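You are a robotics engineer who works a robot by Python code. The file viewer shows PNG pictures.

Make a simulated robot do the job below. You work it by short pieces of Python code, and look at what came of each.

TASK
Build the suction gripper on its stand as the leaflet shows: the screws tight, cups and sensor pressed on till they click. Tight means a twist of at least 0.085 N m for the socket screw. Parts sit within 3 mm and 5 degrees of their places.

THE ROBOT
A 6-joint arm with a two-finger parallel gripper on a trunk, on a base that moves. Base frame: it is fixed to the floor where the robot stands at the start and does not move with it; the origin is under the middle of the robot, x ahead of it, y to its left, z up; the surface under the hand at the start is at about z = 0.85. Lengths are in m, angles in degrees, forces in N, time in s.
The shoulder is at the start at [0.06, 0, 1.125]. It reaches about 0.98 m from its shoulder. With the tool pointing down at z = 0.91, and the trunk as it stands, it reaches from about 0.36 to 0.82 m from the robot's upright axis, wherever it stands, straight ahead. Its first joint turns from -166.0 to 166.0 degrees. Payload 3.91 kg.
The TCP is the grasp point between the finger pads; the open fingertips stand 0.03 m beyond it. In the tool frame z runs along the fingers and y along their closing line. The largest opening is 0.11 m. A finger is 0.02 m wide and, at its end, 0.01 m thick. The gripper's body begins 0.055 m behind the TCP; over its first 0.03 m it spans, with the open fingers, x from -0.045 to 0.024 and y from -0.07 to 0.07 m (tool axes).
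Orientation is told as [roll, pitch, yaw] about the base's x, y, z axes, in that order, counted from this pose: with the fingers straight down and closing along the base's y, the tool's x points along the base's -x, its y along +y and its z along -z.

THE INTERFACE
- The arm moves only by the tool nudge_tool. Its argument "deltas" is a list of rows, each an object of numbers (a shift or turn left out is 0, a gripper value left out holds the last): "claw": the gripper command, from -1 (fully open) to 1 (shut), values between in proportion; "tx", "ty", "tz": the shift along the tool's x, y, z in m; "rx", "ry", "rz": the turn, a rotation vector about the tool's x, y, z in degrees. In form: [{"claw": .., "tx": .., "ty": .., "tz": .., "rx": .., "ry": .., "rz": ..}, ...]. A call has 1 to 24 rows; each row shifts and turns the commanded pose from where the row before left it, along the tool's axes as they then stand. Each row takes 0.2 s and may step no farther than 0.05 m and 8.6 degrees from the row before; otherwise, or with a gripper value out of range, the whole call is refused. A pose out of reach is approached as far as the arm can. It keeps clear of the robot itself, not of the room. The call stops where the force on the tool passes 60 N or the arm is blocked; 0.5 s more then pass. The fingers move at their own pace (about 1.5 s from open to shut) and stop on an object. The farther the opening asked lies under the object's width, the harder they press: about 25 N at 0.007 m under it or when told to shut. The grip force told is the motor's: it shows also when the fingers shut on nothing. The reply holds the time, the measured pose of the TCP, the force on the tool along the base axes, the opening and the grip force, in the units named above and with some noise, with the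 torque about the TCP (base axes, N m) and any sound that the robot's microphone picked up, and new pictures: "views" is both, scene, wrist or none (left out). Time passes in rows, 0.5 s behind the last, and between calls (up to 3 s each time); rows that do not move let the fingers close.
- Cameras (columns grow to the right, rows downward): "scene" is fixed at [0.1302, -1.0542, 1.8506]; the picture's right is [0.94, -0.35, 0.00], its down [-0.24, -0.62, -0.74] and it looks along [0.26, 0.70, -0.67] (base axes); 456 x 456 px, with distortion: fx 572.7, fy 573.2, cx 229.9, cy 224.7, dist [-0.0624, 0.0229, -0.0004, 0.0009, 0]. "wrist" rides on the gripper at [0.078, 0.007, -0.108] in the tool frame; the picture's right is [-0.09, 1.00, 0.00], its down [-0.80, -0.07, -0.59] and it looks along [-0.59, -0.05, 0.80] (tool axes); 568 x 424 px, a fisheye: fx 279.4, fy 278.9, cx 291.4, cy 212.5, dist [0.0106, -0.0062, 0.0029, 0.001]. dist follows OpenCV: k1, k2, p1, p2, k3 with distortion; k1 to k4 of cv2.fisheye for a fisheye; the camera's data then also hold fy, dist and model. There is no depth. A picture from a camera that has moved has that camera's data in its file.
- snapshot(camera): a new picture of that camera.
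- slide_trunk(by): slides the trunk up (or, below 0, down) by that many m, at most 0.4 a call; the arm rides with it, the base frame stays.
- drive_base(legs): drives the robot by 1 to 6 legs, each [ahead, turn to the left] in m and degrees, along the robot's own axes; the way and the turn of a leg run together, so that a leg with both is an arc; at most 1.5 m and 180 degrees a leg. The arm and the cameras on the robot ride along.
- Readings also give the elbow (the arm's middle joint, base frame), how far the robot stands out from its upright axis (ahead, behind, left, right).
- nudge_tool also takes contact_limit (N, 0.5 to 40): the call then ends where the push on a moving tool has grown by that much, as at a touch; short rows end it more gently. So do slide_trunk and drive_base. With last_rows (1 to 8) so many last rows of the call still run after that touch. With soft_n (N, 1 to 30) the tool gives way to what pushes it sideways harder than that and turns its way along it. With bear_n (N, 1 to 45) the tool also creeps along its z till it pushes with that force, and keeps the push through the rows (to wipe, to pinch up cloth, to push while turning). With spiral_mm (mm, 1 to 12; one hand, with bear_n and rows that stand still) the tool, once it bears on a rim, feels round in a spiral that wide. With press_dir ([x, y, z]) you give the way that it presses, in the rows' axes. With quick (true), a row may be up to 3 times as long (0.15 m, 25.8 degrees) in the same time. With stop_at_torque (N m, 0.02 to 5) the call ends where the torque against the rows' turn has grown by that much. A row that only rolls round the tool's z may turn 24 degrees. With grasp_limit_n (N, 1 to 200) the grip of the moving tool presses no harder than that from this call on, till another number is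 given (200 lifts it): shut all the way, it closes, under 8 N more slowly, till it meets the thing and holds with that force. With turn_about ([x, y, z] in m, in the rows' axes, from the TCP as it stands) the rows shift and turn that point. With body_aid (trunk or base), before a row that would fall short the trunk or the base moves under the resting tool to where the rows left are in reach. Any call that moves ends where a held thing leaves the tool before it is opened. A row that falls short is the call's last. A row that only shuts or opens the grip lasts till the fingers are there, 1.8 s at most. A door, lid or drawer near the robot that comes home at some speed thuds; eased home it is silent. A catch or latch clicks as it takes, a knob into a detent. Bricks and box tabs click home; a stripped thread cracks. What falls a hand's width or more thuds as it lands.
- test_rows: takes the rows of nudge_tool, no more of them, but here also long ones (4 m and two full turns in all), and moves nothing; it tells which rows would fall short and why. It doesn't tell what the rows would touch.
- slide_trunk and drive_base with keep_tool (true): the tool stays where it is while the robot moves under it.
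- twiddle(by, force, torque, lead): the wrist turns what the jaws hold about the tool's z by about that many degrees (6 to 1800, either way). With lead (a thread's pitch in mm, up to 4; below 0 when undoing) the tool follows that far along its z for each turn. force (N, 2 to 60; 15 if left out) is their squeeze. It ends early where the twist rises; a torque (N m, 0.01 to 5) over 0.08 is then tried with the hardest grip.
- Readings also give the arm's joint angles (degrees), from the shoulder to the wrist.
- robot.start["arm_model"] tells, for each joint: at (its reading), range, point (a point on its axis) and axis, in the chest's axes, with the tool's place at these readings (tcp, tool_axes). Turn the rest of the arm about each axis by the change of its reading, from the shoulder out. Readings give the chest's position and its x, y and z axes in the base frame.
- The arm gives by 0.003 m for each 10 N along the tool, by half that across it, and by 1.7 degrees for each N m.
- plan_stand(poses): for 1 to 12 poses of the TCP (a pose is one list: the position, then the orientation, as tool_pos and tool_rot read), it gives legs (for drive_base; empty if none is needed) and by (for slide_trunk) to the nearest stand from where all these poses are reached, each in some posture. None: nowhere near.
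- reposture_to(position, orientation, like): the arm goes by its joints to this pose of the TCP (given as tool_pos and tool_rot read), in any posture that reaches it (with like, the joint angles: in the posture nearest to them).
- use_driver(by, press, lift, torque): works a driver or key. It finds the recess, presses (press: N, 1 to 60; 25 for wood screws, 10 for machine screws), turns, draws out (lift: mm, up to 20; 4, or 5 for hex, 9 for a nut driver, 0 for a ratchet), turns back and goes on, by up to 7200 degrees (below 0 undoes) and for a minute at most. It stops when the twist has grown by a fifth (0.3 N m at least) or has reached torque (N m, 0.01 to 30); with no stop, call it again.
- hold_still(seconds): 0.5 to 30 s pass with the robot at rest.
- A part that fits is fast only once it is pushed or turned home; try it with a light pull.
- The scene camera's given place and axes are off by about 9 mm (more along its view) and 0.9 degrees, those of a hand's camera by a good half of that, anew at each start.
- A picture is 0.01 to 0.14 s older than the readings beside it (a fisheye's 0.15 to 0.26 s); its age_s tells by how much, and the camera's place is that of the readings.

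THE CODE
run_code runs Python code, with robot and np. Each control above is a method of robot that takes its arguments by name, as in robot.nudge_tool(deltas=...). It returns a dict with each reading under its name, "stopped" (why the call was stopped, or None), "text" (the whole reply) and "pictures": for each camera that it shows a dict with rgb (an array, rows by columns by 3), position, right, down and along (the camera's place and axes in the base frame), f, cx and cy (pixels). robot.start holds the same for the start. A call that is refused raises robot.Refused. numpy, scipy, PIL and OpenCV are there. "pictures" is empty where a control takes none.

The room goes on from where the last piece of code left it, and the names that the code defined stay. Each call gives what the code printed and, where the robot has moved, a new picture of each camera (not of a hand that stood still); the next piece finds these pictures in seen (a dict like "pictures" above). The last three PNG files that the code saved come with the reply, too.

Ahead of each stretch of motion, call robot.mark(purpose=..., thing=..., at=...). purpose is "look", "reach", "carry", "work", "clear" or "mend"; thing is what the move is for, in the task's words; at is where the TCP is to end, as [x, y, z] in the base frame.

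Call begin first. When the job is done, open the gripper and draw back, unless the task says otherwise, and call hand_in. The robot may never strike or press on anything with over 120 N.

Request:
begin()

```text
The code runs in /workdir/runs/start0.
clock: 0.0
tool_pos: [0.362, 0.2099, 1.1824]
tool_rot: [0.0, 0.0, 0.1]
contact_force: [-0.1, -0.3, 0.0]
wrist_torque: [0.03, -0.02, -0.01]
gripper_width: 0.11
grip_force: 0.1
joint angles: [-34.8, -2.4, 0.0, 119.9, 0.0, 62.5, 34.8]
elbow: [0.0772, 0.0107, 1.5284]
trunk travel left (down, up): [-0.55, 0.06]
robot x, y, heading: [-0.003, -0.0006, 0.3]
stands out: [0.418, 0.26, 0.279, 0.263]
chest position: [0.0003, 0.0003, 1.1243]
chest axes: [[1.0, 0.0, 0.0], [0.0, 1.0, 0.0], [0.0, 0.0, 1.0]]
at 0 s; pictures: scene, wrist
```

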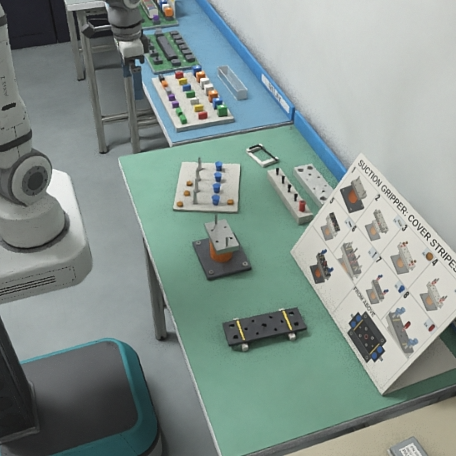

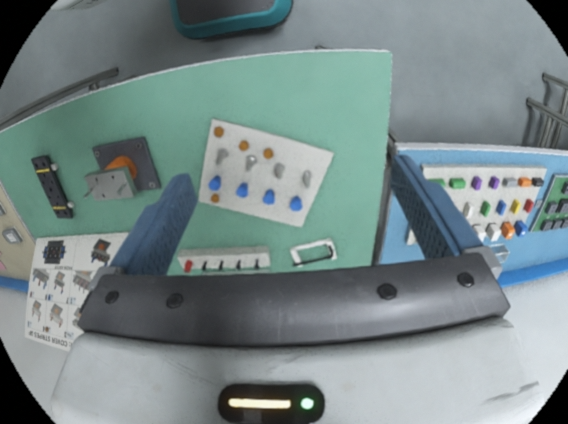

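```python
import cv2, numpy as np, json
from PIL import Image
st=robot.start
print(st.keys())
print(st['text'])
print(st['arm_model'])
for k,p in st['pictures'].items():
    print(k,{a:(b if a!='rgb' else b.shape) for a,b in p.items()})
def save(img,name,s=1,box=None):
    if box is not None:
        img=img[box[1]:box[3],box[0]:box[2]]
    img=cv2.resize(img,None,fx=s,fy=s,interpolation=cv2.INTER_CUBIC)
    Image.fromarray(img).save(name)
sc=st['pictures']['scene']['rgb']; wr=st['pictures']['wrist']['rgb']
save(sc,'a.png',5,(270,130,456,410))
save(sc,'b.png',5,(150,130,350,370))
save(wr,'c.png',3,(0,90,400,360))
```

```text
dict_keys(['stopped', 'text', 'clock', 'tool_pos', 'tool_rot', 'contact_force', 'wrist_torque', 'gripper_width', 'grip_force', 'joint angles', 'elbow', 'trunk travel left (down, up)', 'robot x, y, heading', 'stands out', 'chest position', 'chest axes', 'pictures', 'arm_model'])
clock: 0.0
tool_pos: [0.362, 0.2099, 1.1824]
tool_rot: [0.0, 0.0, 0.1]
contact_force: [-0.1, -0.3, 0.0]
wrist_torque: [0.03, -0.02, -0.01]
gripper_width: 0.11
grip_force: 0.1
joint angles: [-34.8, -2.4, 0.0, 119.9, 0.0, 62.5, 34.8]
elbow: [0.0772, 0.0107, 1.5284]
trunk travel left (down, up): [-0.55, 0.06]
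robot x, y, heading: [-0.003, -0.0006, 0.3]
stands out: [0.418, 0.26, 0.279, 0.263]
chest position: [0.0003, 0.0003, 1.1243]
chest axes: [[1.0, 0.0, 0.0], [0.0, 1.0, 0.0], [0.0, 0.0, 1.0]]
{'at': [-34.77, -2.36, 0.0, 119.89, 0.0, 62.47, 34.77], 'range': [[-164.0, 164.0], [-84.0, 118.0], [0.0, 0.0], [2.0, 147.0], [-164.0, 164.0], [-115.0, 115.0], [-172.0, 172.0]], 'point': [[0.06, 0.0, -0.1598], [0.06, 0.0, 0.0002], [0.0559, -0.0029, 0.1201], [0.0774, 0.0121, 0.4014], [0.178, 0.0819, 0.3802], [0.3613, 0.2091, 0.2639], [0.3613, 0.2092, 0.1939]], 'axis': [[0.0, 0.0, -1.0], [-0.5703, 0.8214, 0.0], [0.0, 0.0, 0.0], [-0.5703, 0.8214, 0.0], [0.7285, 0.5057, -0.4621], [-0.5703, 0.8214, 0.0], [0.0001, 0.0, -1.0]], 'slides': [False, False, False, False, False, False, False], 'tcp': [0.3613, 0.2092, 0.0589], 'tool_axes': [[-1.0, 0.0, -0.0001], [0.0, 1.0, 0.0], [0.0001, 0.0, -1.0]]}
scene {'position': array([ 0.1302, -1.0542,  1.8506]), 'right': array([ 0.935 , -0.3546,  0.    ]), 'down': array([-0.2369, -0.6247, -0.7441]), 'along': array([ 0.2638,  0.6957, -0.6681]), 'f': 572.7, 'cx': 229.9, 'cy': 224.7, 'fy': 573.2, 'dist': array([-0.0624,  0.0229, -0.0004,  0.0009,  0.    ]), 'model': 'radial', 'age_s': 0.115, 'rgb': (456, 456, 3)}
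wrist {'position': array([0.2833, 0.2162, 1.2922]), 'right': array([ 8.750e-02,  9.961e-01, -3.000e-04]), 'down': array([ 0.8003, -0.07  ,  0.5955]), 'along': array([ 0.5932, -0.0524, -0.8034]), 'f': 279.4, 'cx': 291.4, 'cy': 212.5, 'fy': 278.9, 'dist': array([ 0.0106, -0.0062,  0.0029,  0.001 ]), 'model': 'fisheye', 'age_s': 0.187, 'rgb': (424, 568, 3)}
at 0 s; pictures: a.png, b.png, c.png
```

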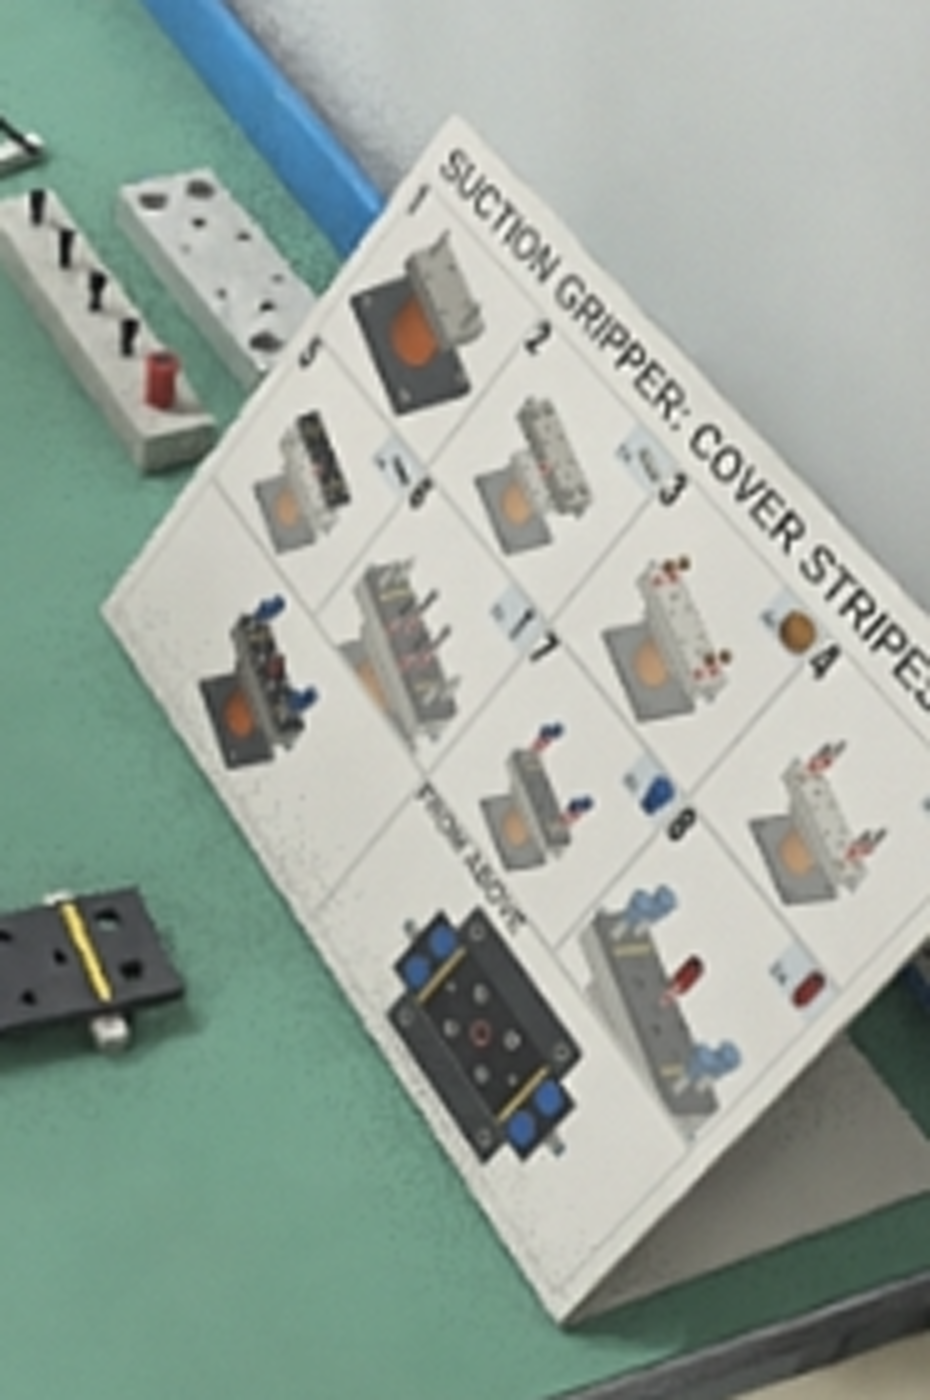

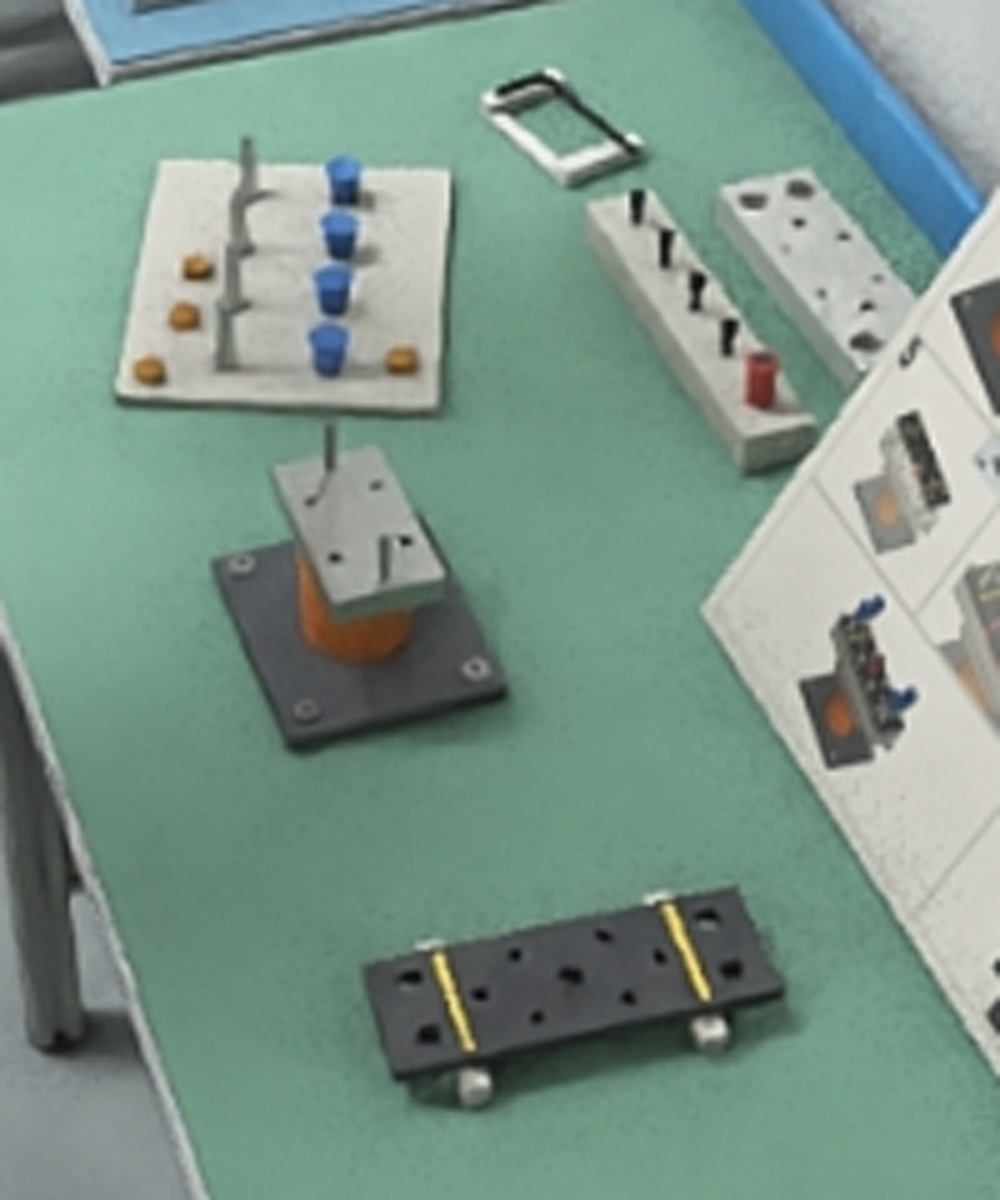

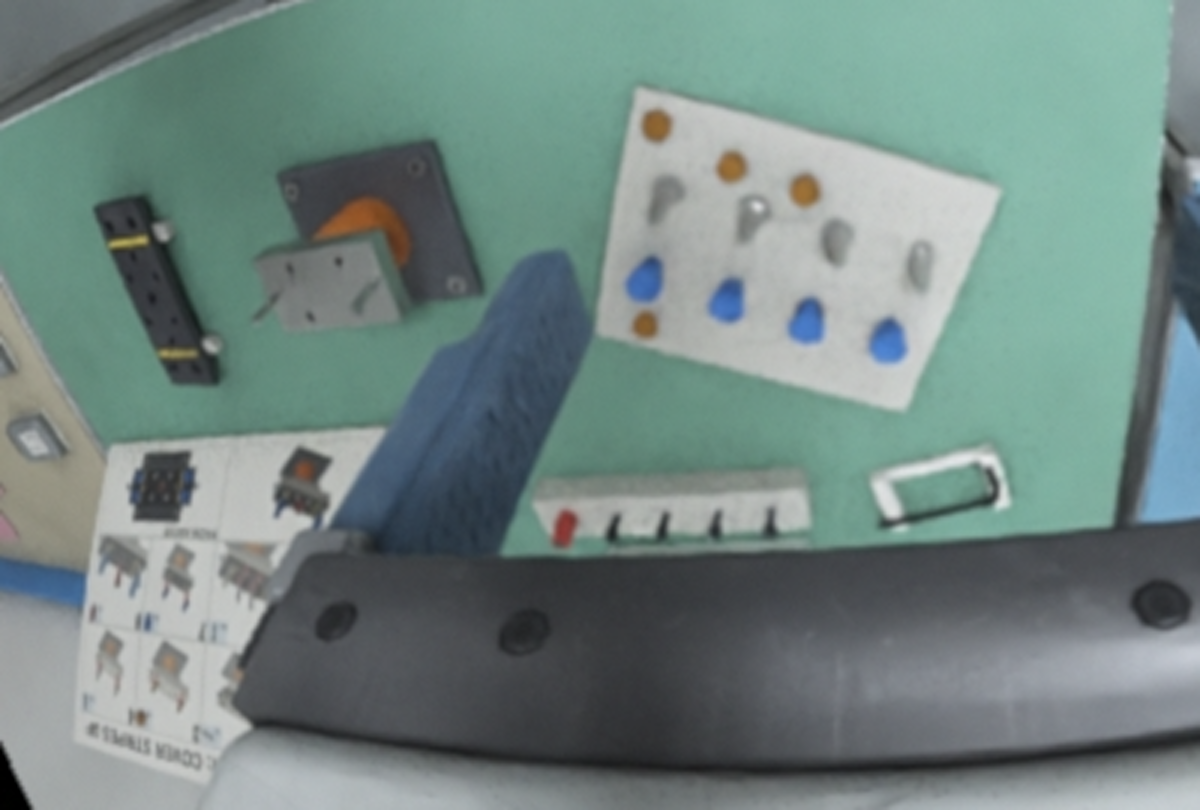

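```python
from scipy.spatial.transform import Rotation as Rot
from scipy.optimize import least_squares
def snap(cam,n=1):
    ims=[]
    for i in range(n):
        r=robot.snapshot(camera=cam)
        p=r['pictures'][cam]; ims.append(p['rgb'].astype(np.float32))
    p=dict(p); p['rgb']=np.clip(np.mean(ims,0)+0.5,0,255).astype(np.uint8); p['r']=r
    return p
def proj(p,X):
    X=np.asarray(X,float); sh=X.shape[:-1]; X=X.reshape(-1,3)
    Rm=np.array([p['right'],p['down'],p['along']]); c=(X-p['position'])@Rm.T
    d=p['dist']
    if p['model']=='fisheye':
        r=np.hypot(c[:,0],c[:,1])+1e-12; th=np.arctan2(r,c[:,2])
        td=th*(1+d[0]*th**2+d[1]*th**4+d[2]*th**6+d[3]*th**8)
        x=c[:,0]/r*td; y=c[:,1]/r*td
    else:
        a=c[:,0]/c[:,2]; b=c[:,1]/c[:,2]; r2=a*a+b*b
        k=1+d[0]*r2+d[1]*r2**2+d[4]*r2**3
        x=a*k+2*d[2]*a*b+d[3]*(r2+2*a*a); y=b*k+d[2]*(r2+2*b*b)+2*d[3]*a*b
    return np.stack([p['f']*x+p['cx'],p['fy']*y+p['cy']],-1).reshape(sh+(2,))
def ray(p,uv):
    uv=np.asarray(uv,float); x=(uv[0]-p['cx'])/p['f']; y=(uv[1]-p['cy'])/p['fy']; d=p['dist']
    if p['model']=='fisheye':
        td=np.hypot(x,y); th=td
        for i in range(20): th=td/(1+d[0]*th**2+d[1]*th**4+d[2]*th**6+d[3]*th**8)
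        c=np.array([np.sin(th)*x/td,np.sin(th)*y/td,np.cos(th)])
    else:
        a,b=x,y
        for i in range(20):
            r2=a*a+b*b;k=1+d[0]*r2+d[1]*r2**2+d[4]*r2**3
            a=(x-(2*d[2]*a*b+d[3]*(r2+2*a*a)))/k; b=(y-(d[2]*(r2+2*b*b)+2*d[3]*a*b))/k
        c=np.array([a,b,1.]); c/=np.linalg.norm(c)
    Rm=np.array([p['right'],p['down'],p['along']])
    v=Rm.T@c
    return v/np.linalg.norm(v)
def onz(p,uv,z):
    v=ray(p,uv); return p['position']+v*(z-p['position'][2])/v[2]
def tri(obs):
    A=np.zeros((3,3));b=np.zeros(3)
    for p,uv in obs:
        v=ray(p,uv);M=np.eye(3)-np.outer(v,v);A+=M;b+=M@p['position']
    X=np.linalg.solve(A,b)
    return X,[np.round(proj(p,X)-np.array(uv),1) for p,uv in obs]
S0=snap('scene',12); W0=snap('wrist',12)
print(S0['r']['text'])
np.set_printoptions(precision=4,suppress=True)
# leaflet corners in the scene
for nm,uv in dict(tl=(361,153),bl=(290.3,251.5),br=(382.5,394.5)).items(): print(nm,onz(S0,uv,0.85))
save(S0['rgb'],'a.png',5,(270,130,456,410))
save(S0['rgb'],'b.png',5,(150,130,350,370))
save(W0['rgb'],'c.png',3,(0,90,400,360))
```

```text
taken
tl [1.0152 0.1518 0.85  ]
bl [ 0.6304 -0.1588  0.85  ]
br [ 0.6293 -0.5896  0.85  ]
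at 0 s; pictures: a.png, b.png, c.png
```

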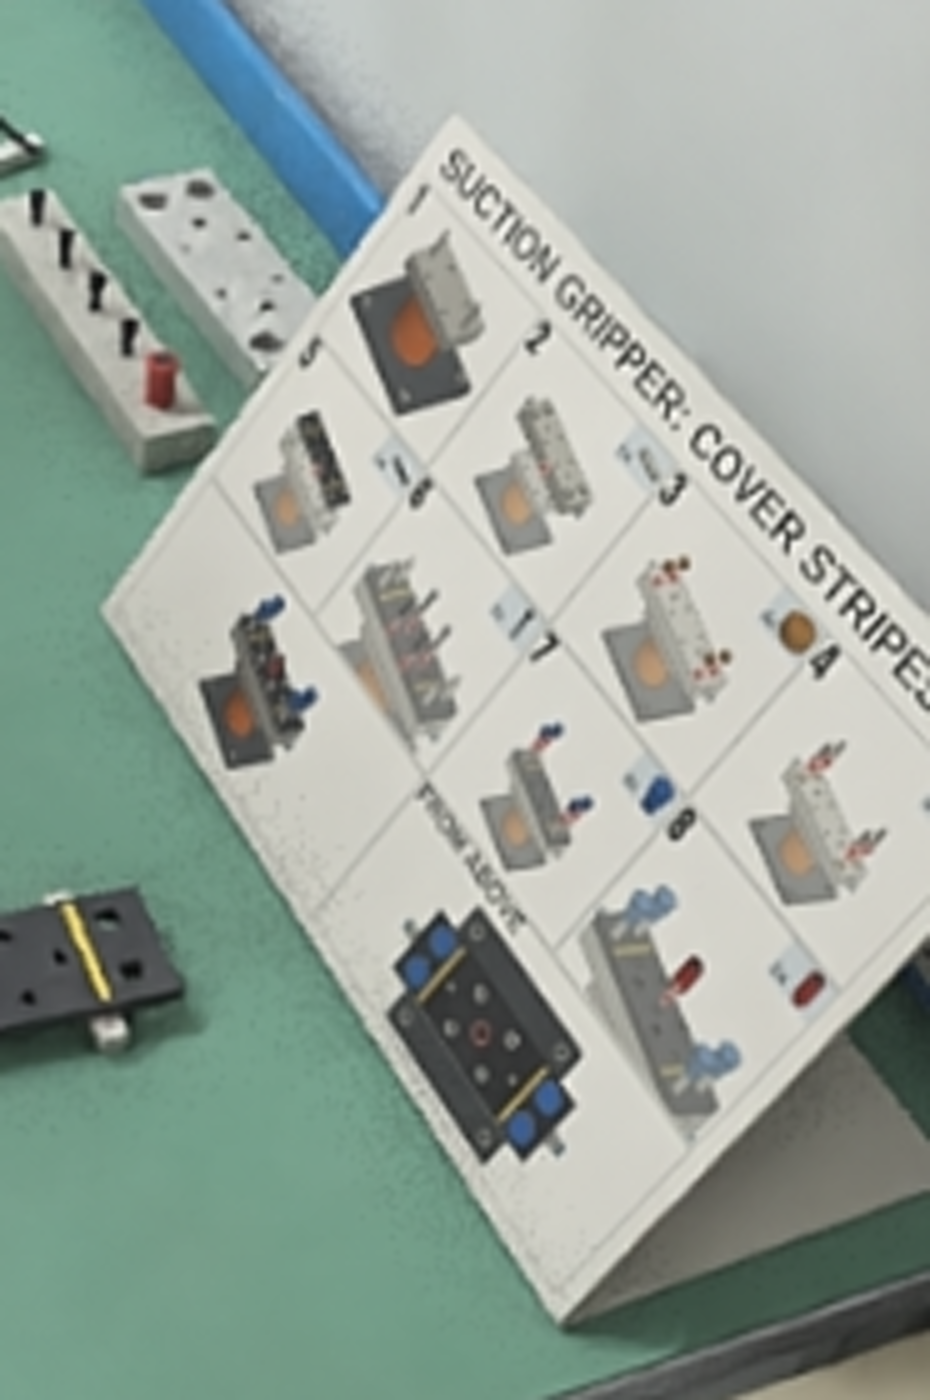

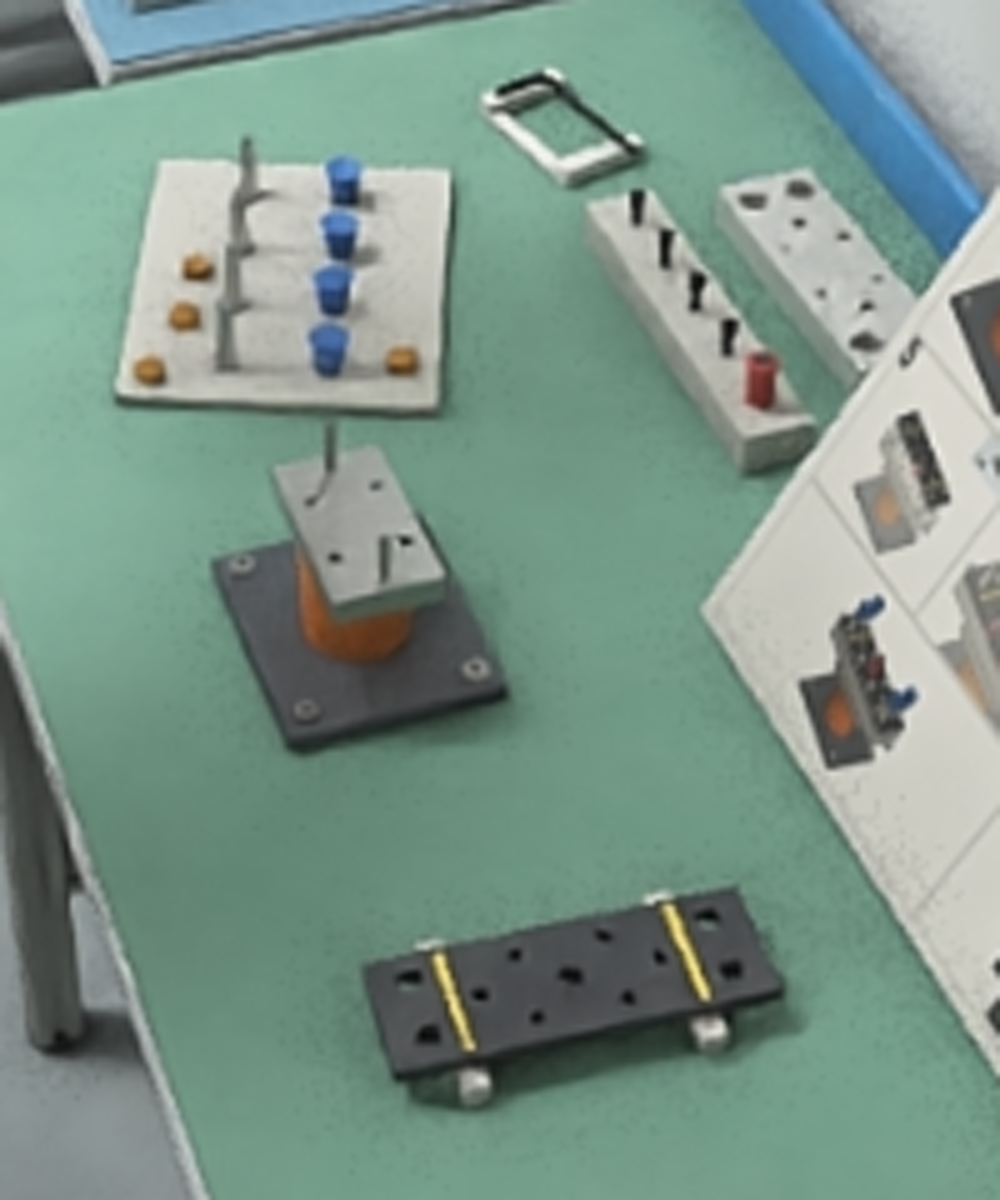

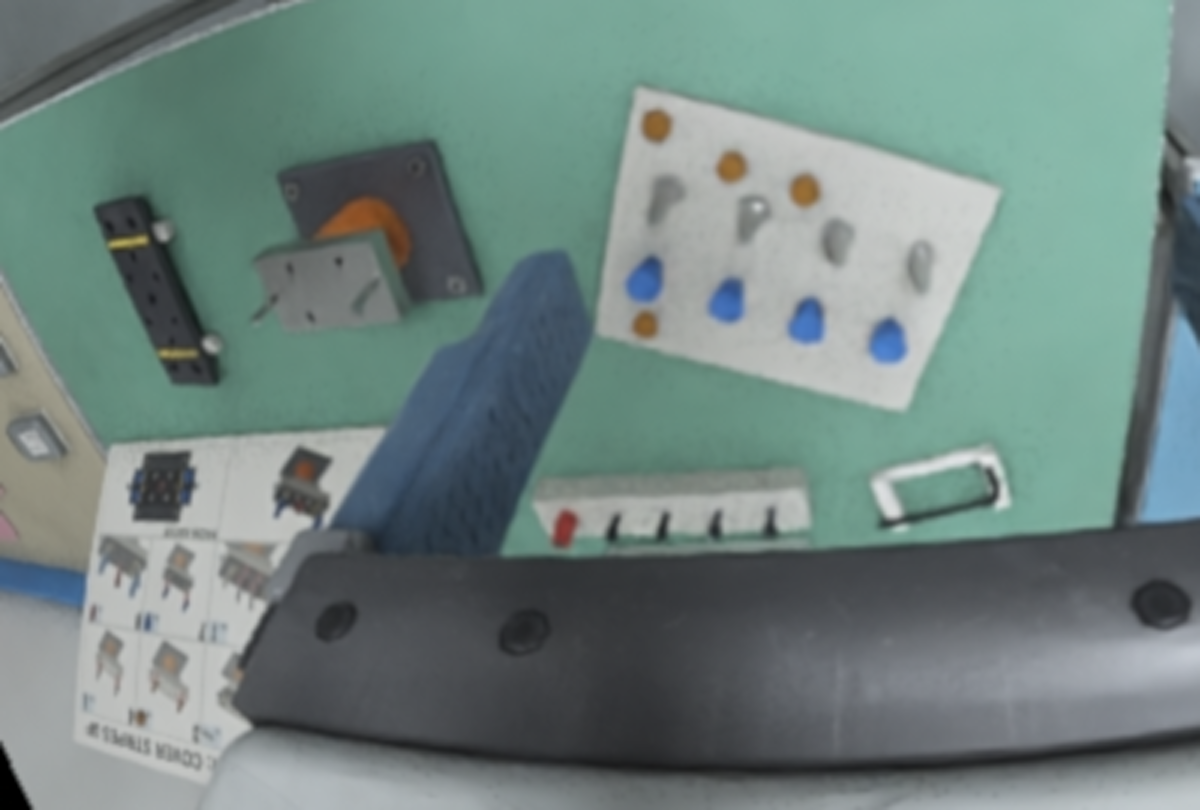

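```python
def warp(p,O,U,V,w,h,interp=cv2.INTER_CUBIC):
    u,v=np.meshgrid(np.arange(w),np.arange(h))
    X=np.array(O)+u[...,None]*np.array(U)+v[...,None]*np.array(V)
    uv=proj(p,X).astype(np.float32)
    return cv2.remap(p['rgb'],uv[...,0],uv[...,1],interp)
def ortho(p,z,x0,x1,y0,y1,res,grid=0.02,name=None):
    # image: right = -y, down = -x (as seen from the robot)
    w=int(round((y1-y0)/res));h=int(round((x1-x0)/res))
    im=warp(p,(x1,y1,z),(0,-res,0),(-res,0,0),w,h).copy()
    if grid:
        for x in np.arange(np.ceil(x0/grid-1e-6)*grid,x1,grid):
            r=int(round((x1-x)/res)); cv2.line(im,(0,r),(10,r),(255,0,0),1); cv2.putText(im,'%.3f'%x,(12,r+4),0,0.38,(255,0,0),1)
        for y in np.arange(np.ceil(y0/grid-1e-6)*grid,y1,grid):
            c=int(round((y1-y)/res)); cv2.line(im,(c,0),(c,10),(255,0,0),1); cv2.putText(im,'%.3f'%y,(c-20,22),0,0.38,(255,0,0),1)
    if name: Image.fromarray(im).save(name)
    return im
bl=onz(S0,(290.3,251.5),0.85);br=onz(S0,(382.5,394.5),0.85)
v=ray(S0,(361,153)); tl=S0['position']+v*(bl[1]-S0['position'][1])/v[1]
print(bl,br,tl)
L=np.linalg.norm(br-bl);H=np.linalg.norm(tl-bl);print(L,H)
im=warp(S0,tl,(br-bl)/1300,(bl-tl)/(1300*H/L),1300,int(1300*H/L));Image.fromarray(im).save('a.png')
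ortho(S0,0.85,0.25,0.9,-0.5,0.45,0.0008,0.05,'b.png');ortho(W0,0.85,0.25,0.9,-0.5,0.45,0.0008,0.05,'c.png');
```

```text
[ 0.6304 -0.1588  0.85  ] [ 0.6293 -0.5896  0.85  ] [ 0.7873 -0.1588  1.1076]
0.4308266134901497 0.3016718633174661
at 0 s; pictures: a.png, b.png, c.png
```

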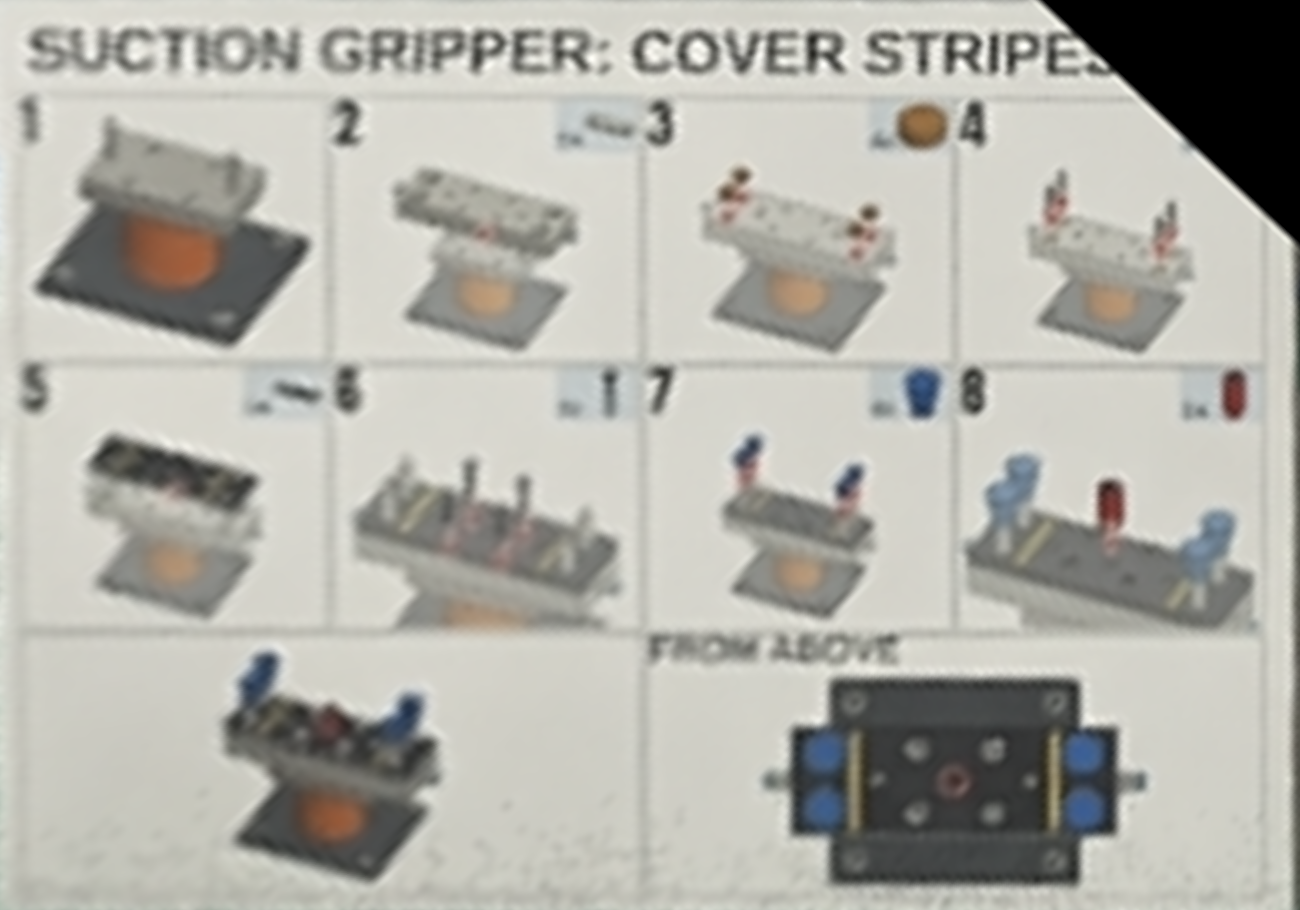

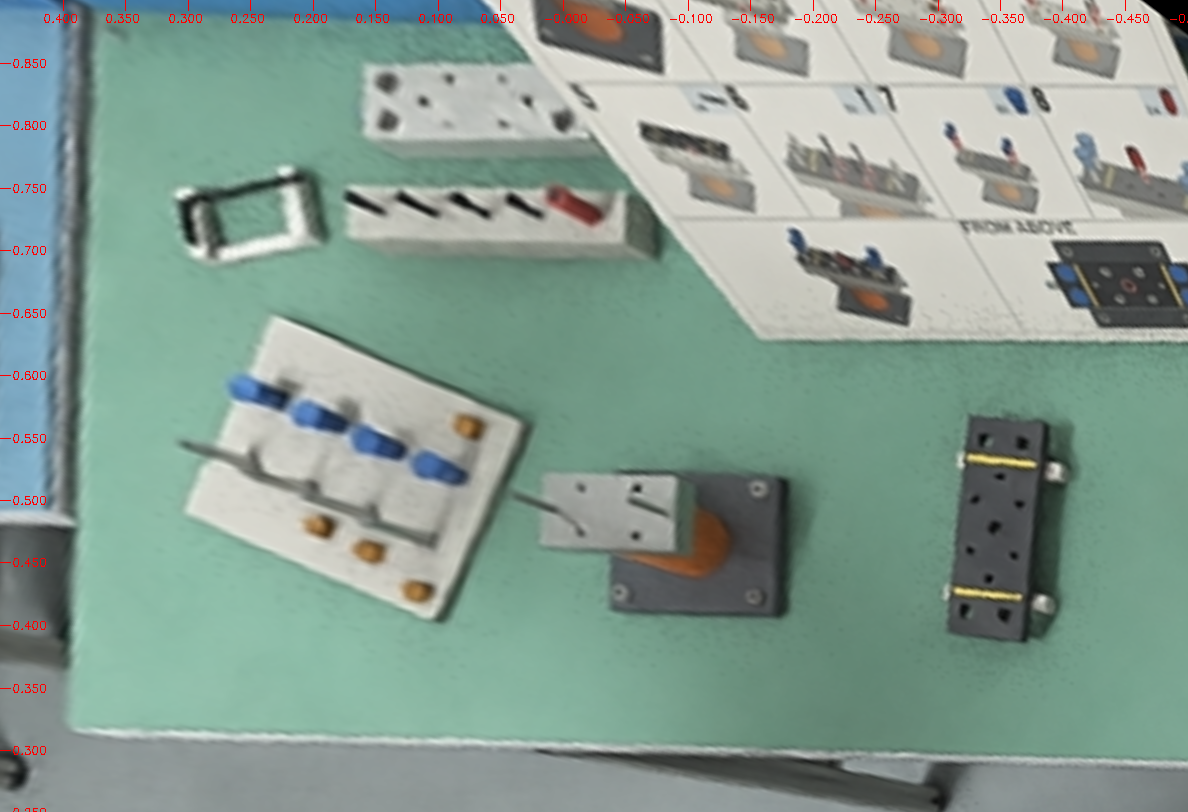

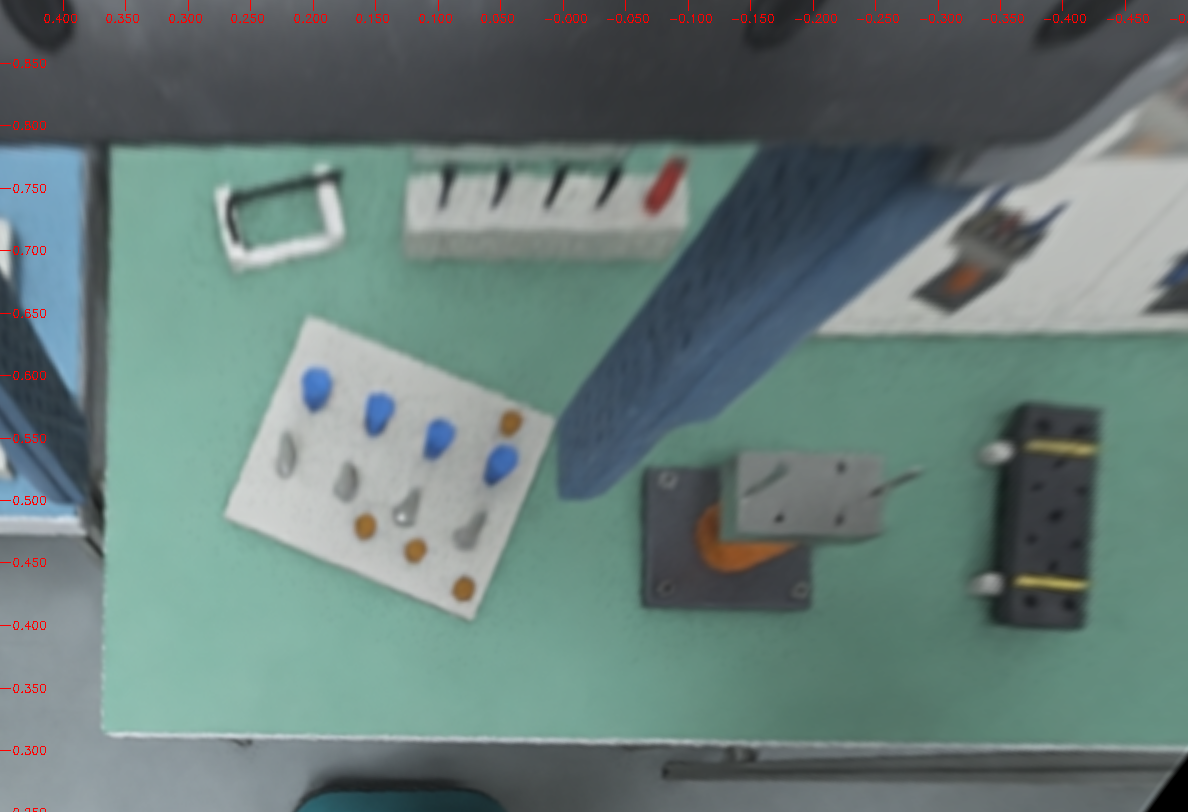

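```python
P=[];A=[]
for i in range(10):
    p=robot.snapshot(camera='wrist')['pictures']['wrist'];P.append(p['position']);A.append(p['along'])
print(np.array(P),np.array(A))
save(im,'a.png',3,(320,350,660,640))
save(S0['rgb'],'b.png',10,(235,135,345,230))
save(W0['rgb'],'c.png',7,(170,200,350,290))
import inspect
print([m for m in dir(robot) if not m.startswith('_')])
```

```text
[[0.2833 0.2162 1.2922]
 [0.2833 0.2162 1.2922]
 [0.2833 0.2162 1.2922]
 [0.2833 0.2162 1.2922]
 [0.2833 0.2162 1.2922]
 [0.2833 0.2162 1.2922]
 [0.2833 0.2162 1.2922]
 [0.2833 0.2162 1.2922]
 [0.2833 0.2162 1.2922]
 [0.2833 0.2162 1.2922]] [[ 0.5932 -0.0524 -0.8034]
 [ 0.5932 -0.0524 -0.8034]
 [ 0.5932 -0.0524 -0.8034]
 [ 0.5932 -0.0524 -0.8034]
 [ 0.5932 -0.0524 -0.8034]
 [ 0.5932 -0.0524 -0.8034]
 [ 0.5932 -0.0524 -0.8034]
 [ 0.5932 -0.0524 -0.8034]
 [ 0.5932 -0.0524 -0.8034]
 [ 0.5932 -0.0524 -0.8034]]
['Refused', 'start']
at 0 s; pictures: a.png, b.png, c.png
```

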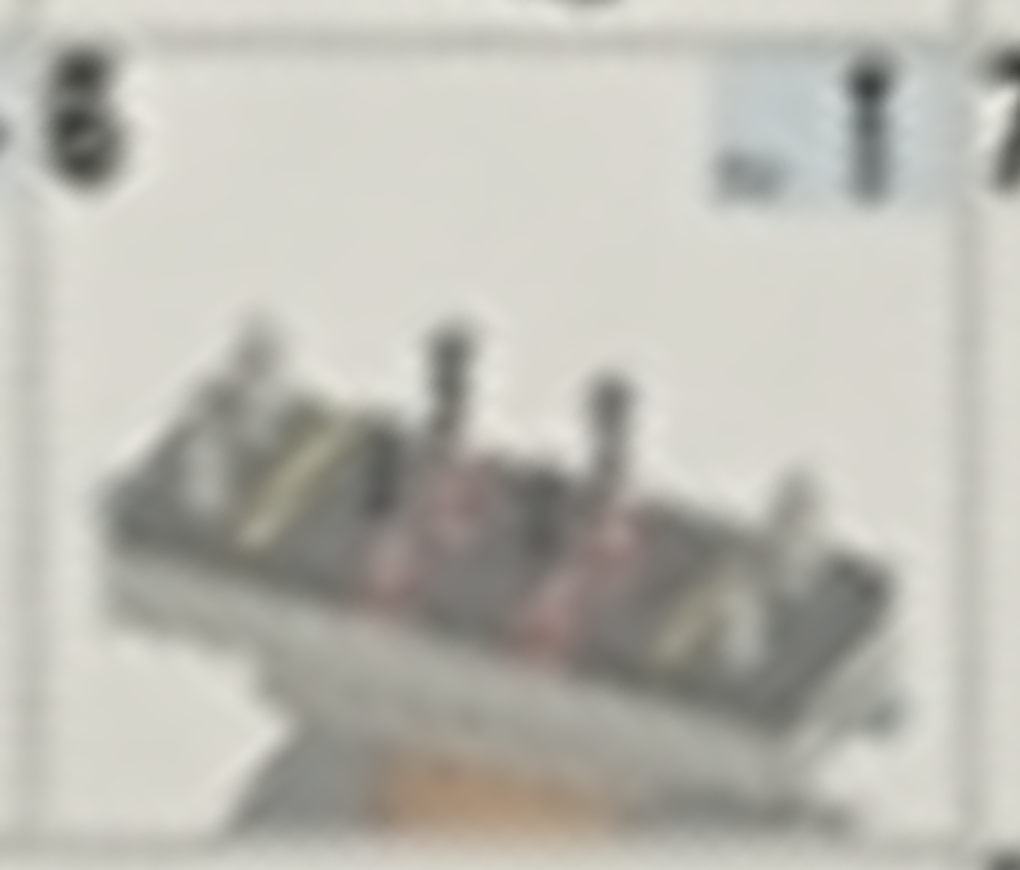

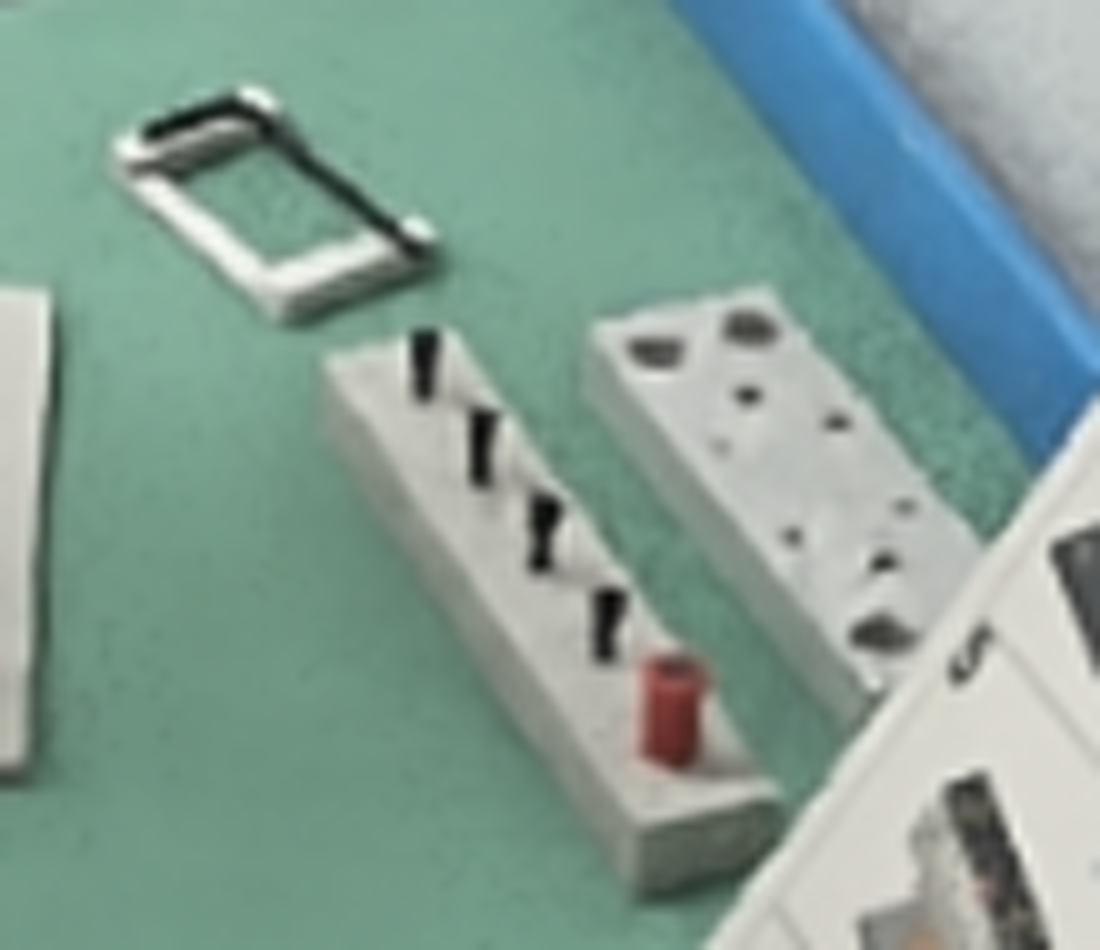

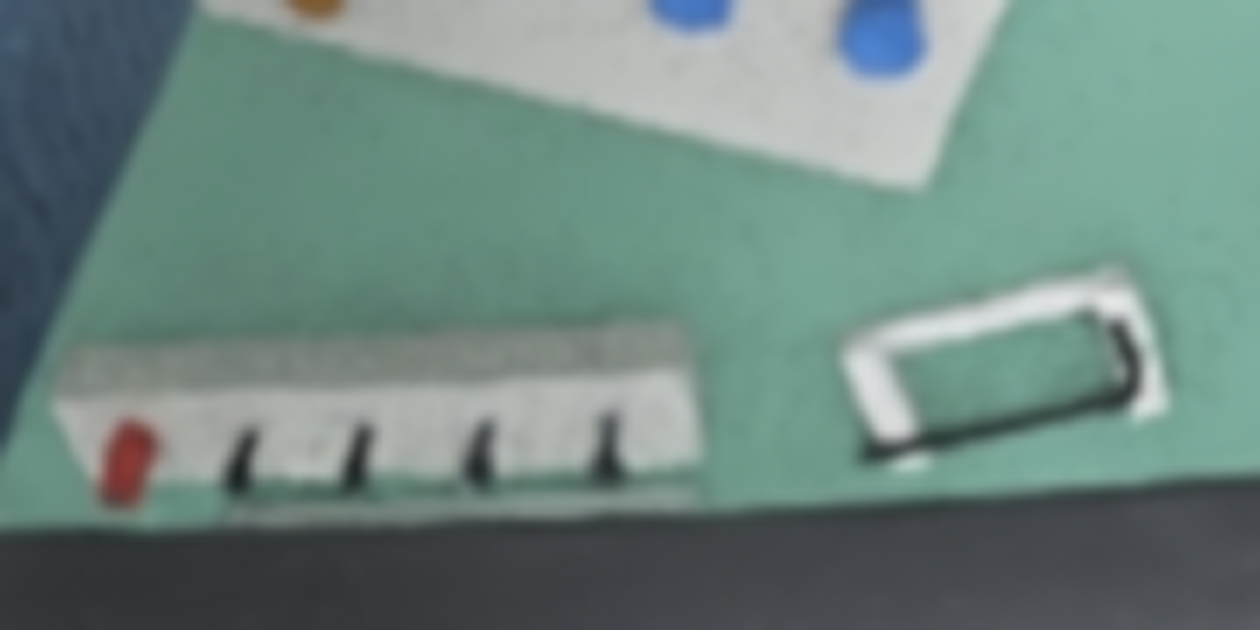

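```python
R0=np.diag([-1.,1,-1])
def RR(yaw=0,roll=0,pitch=0): return Rot.from_euler('xyz',[roll,pitch,yaw],degrees=True).as_matrix()@R0
def rpy(R): return Rot.from_matrix(R@R0.T).as_euler('xyz',degrees=True)
def orth(M):
    u,s,vt=np.linalg.svd(M);return u@vt
# matched points: scene (b.png: /5+(150,130)), wrist (c.png: /3+(0,90))
def sb(u,v): return ((u+.5)/5-.5+150,(v+.5)/5-.5+130)
def wc(u,v): return ((u+.5)/3-.5,(v+.5)/3-.5+90)
M={'f0':(sb(149,370),wc(656,124)),'f1':(sb(185,316),wc(731,166)),'f2':(sb(198,266),wc(805,189)),'f3':(sb(402,360),wc(645,323)),
'b0':(sb(241,563),wc(415,166)),'b1':(sb(306,709),wc(291,191)),'h0':(sb(335,557),wc(290,269)),'h1':(sb(405,541),wc(309,316)),'h2':(sb(311,501),wc(338,261)),
'pinR':(sb(386,538),wc(253,321)),'pinL':(sb(329,426),wc(353,308)),'cc':(sb(570,975),wc(153,299)),'sens':(sb(762,358),wc(563,541)),'s0':(sb(637,194),wc(771,531)),
'trayfl':(sb(160,160),wc(1002,188)),'traybl':(sb(451,171),wc(906,409))}
for k,(a,b) in M.items(): print(k,*tri([(S0,a),(W0,b)]))
def sB(u,v): return ((u+.5)/10-.5+235,(v+.5)/10-.5+135)
for uv in [(655,350),(750,327),(882,633),(748,395),(882,560),(592,325),(768,288)]: print(uv,onz(S0,sB(*uv),0.87))
cmd={'p':np.array([0.3613,0.2092,1.1832]),'R':RR(0),'claw':-1.0}
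def rows_to(poses,p=None,R=None):
    p=cmd['p'] if p is None else p; R=cmd['R'] if R is None else R; rows=[]
    for (q,Q,c) in poses:
        t=R.T@(q-p); w=Rot.from_matrix(R.T@Q).as_rotvec(degrees=True)
        d=dict(tx=float(t[0]),ty=float(t[1]),tz=float(t[2]),rx=float(w[0]),ry=float(w[1]),rz=float(w[2]))
        if c is not None: d['claw']=float(c)
        rows.append(d);p,R=q,Q
    return rows
for x in (0.80,0.81,0.82):
  print(robot.test_rows(deltas=rows_to([(np.array([0.5,-0.03,1.07]),RR(-90),None),(np.array([x,0.04,0.99]),RR(-90),None),(np.array([x,0.04,0.885]),RR(-90),None)]))['text'])
```

```text
f0 [0.4195 0.0873 0.8755] [array([ 0., -0.]), array([-0. , -0.1])]
f1 [0.45   0.1236 0.8756] [array([-0.4,  0.2]), array([0.1, 0.6])]
f2 [0.4688 0.1618 0.8762] [array([-0.7,  0.4]), array([0.2, 1.3])]
f3 [0.5483 0.0506 0.8717] [array([-0.4,  0.4]), array([0.2, 0.7])]
b0 [ 0.4204 -0.0676  0.8724] [array([ 0.4, -0.2]), array([-0.1, -0.6])]
b1 [ 0.419  -0.1707  0.8706] [array([ 0.7, -0.3]), array([-0.2, -1. ])]
h0 [ 0.4456 -0.1392  0.9322] [array([ 0.6, -0.4]), array([-0.2, -1. ])]
h1 [ 0.4791 -0.1411  0.9325] [array([ 0.3, -0.2]), array([-0.1, -0.6])]
h2 [ 0.4467 -0.1001  0.933 ] [array([ 0.2, -0.1]), array([-0.1, -0.4])]
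pinR [ 0.4625 -0.1614  0.9582] [array([ 0.5, -0.4]), array([-0.2, -0.9])]
pinL [ 0.4634 -0.0805  0.9593] [array([ 0.3, -0.2]), array([-0.1, -0.6])]
cc [ 0.4738 -0.36    0.8727] [array([ 1.3, -0.8]), array([-0.3, -1.4])]
sens [ 0.7093 -0.051   0.9039] [array([-0.4,  0.5]), array([0.2, 0.7])]
s0 [0.7094 0.1064 0.9003] [array([-0.5,  0.6]), array([0.3, 0.9])]
trayfl [0.4791 0.2691 0.8731] [array([-0.8,  0.6]), array([0.2, 1.6])]
traybl [0.6367 0.2062 0.8662] [array([-0.7,  0.8]), array([0.4, 1.6])]
(655, 350) [0.7899 0.1171 0.87  ]
(750, 327) [0.8206 0.1174 0.87  ]
(882, 633) [ 0.791  -0.0206  0.87  ]
(748, 395) [0.8053 0.0883 0.87  ]
(882, 560) [0.8058 0.0077 0.87  ]
(592, 325) [0.7782 0.1344 0.87  ]
(768, 288) [0.8342 0.1328 0.87  ]
every row is in reach
every row is in reach
every row is in reach
at 0 s; pictures: scene, wrist
```

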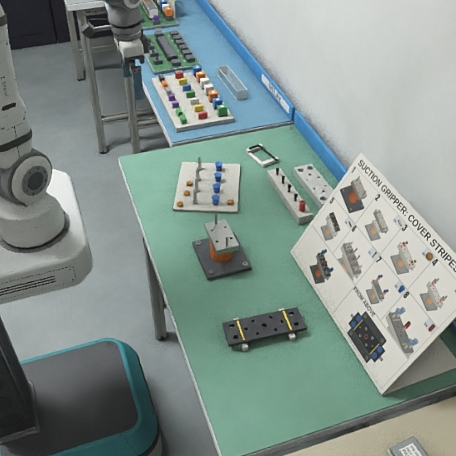

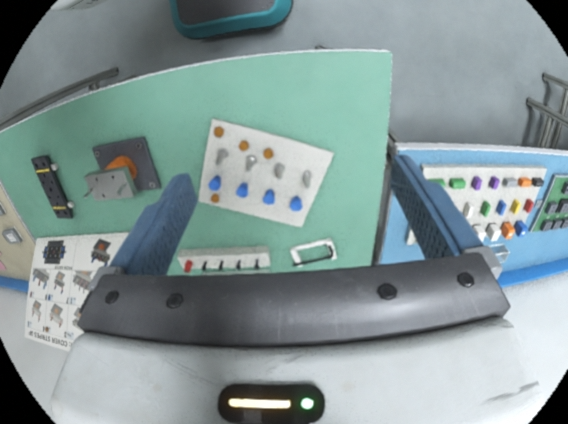

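```python
from scipy.spatial.transform import Slerp
from scipy.interpolate import PchipInterpolator
LOG=[];V={}
def claw_of(w): return float(np.clip(1-2*w/0.11,-1,1))
def plan(way,v=0.04,w=7.5,claw=None,cl_span=(0,1),nmin=2):
    # way: list of (pos,R); smooth path with eased ends
    P=[cmd['p']]+[np.array(a,float) for a,b in way]; Rs=[cmd['R']]+[b for a,b in way]
    seg=[max(np.linalg.norm(P[i+1]-P[i])/v,np.degrees(Rot.from_matrix(Rs[i].T@Rs[i+1]).magnitude())/w,1e-3) for i in range(len(way))]
    s=np.r_[0,np.cumsum(seg)]
    fp=PchipInterpolator(s,np.array(P)); sl=Slerp(s,Rot.from_matrix(Rs))
    n=max(nmin,int(np.ceil(s[-1]))+ (2 if s[-1]>1.5 else 1))
    while True:
        k=np.arange(n)+0.5; vel=np.minimum(1,np.minimum(k,n-k)/2.0); u=np.clip(np.cumsum(vel)/vel.sum(),0,1)
        poses=[]
        for ui in u:
            c=None
            if claw is not None:
                f=np.clip((ui-cl_span[0])/(cl_span[1]-cl_span[0]),0,1); c=claw if f>0 else cmd['claw']
            poses.append((fp(ui*s[-1]),sl(ui*s[-1]).as_matrix(),c))
        rows=rows_to(poses)
        if all(np.linalg.norm([r['tx'],r['ty'],r['tz']])<min(0.0495,v*1.25) and np.linalg.norm([r['rx'],r['ry'],r['rz']])<8.5 for r in rows): return poses
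        n+=1
def rec(r,tag=None,pr=True):
    e=dict(cp=cmd['p'].copy(),cR=cmd['R'].copy(),r={k:v for k,v in r.items() if k!='pictures'},tag=tag);LOG.append(e)
    if pr:
        print(tag or '', 'stop:',r['stopped'],'| pos',r['tool_pos'],'cmd',np.round(cmd['p'],4),'rot',r['tool_rot'],'F',r['contact_force'],'T',r['wrist_torque'],'w',r['gripper_width'],'g',r['grip_force'],'t',r['clock'])
        known=('clock','tool_pos','tool_rot','contact_force','wrist_torque','gripper_width','grip_force','joint angles','elbow','trunk travel','robot x, y','stands out','chest ')
        for l in r['text'].split('\n'):
            if l and not l.startswith(known): print('   >',l)
    return r
def run(poses,tag=None,**kw):
    for i in range(0,len(poses),24):
        ch=poses[i:i+24]
        r=robot.nudge_tool(deltas=rows_to(ch),**kw)
        cmd['p'],cmd['R']=np.array(ch[-1][0]),ch[-1][1]
        for c in ch:
            if c[2] is not None: cmd['claw']=c[2]
        rec(r,tag)
        if r['stopped']:
            cmd['p']=np.array(r['tool_pos']);cmd['R']=RR(r['tool_rot'][2],r['tool_rot'][0],r['tool_rot'][1]);break
    return r
def go(way,tag=None,v=0.04,w=7.5,claw=None,cl_span=(0,1),**kw): return run(plan(way,v,w,claw,cl_span),tag,**kw)
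def view(name,n=3):
    p=snap('wrist',n); p['cp']=cmd['p'].copy();p['cR']=cmd['R'].copy();p['rd']=LOG[-1]['r'] if LOG else st; V[name]=p; return p
W0['cp']=cmd['p'].copy();W0['cR']=cmd['R'].copy();W0['rd']=st;V['w0']=W0
robot.mark(purpose='look',thing='stand and its dowels',at=[0.465,-0.11,1.02])
go([((0.44,0.06,1.07),RR(-40))],'v1')
p=view('v1');print(p['position'],p['right'],p['along'])
save(p['rgb'],'a.png',2.5,(0,0,568,300))
```

```text
v1 stop: None | pos [0.4417, 0.0597, 1.0705] cmd [0.44 0.06 1.07] rot [-0.2, 0.1, -40.2] F [-0.5, -0.2, -0.8] T [0.01, 0.03, 0.02] w 0.11 g 0.0 t 2.1
   > joints allow a turn about the tool's z of: [120.0, -220.0]
[0.3878 0.1154 1.1782] [ 0.7105  0.7037 -0.0048] [ 0.415  -0.4245 -0.8047]
at 2 s; pictures: scene, wrist, a.png
```

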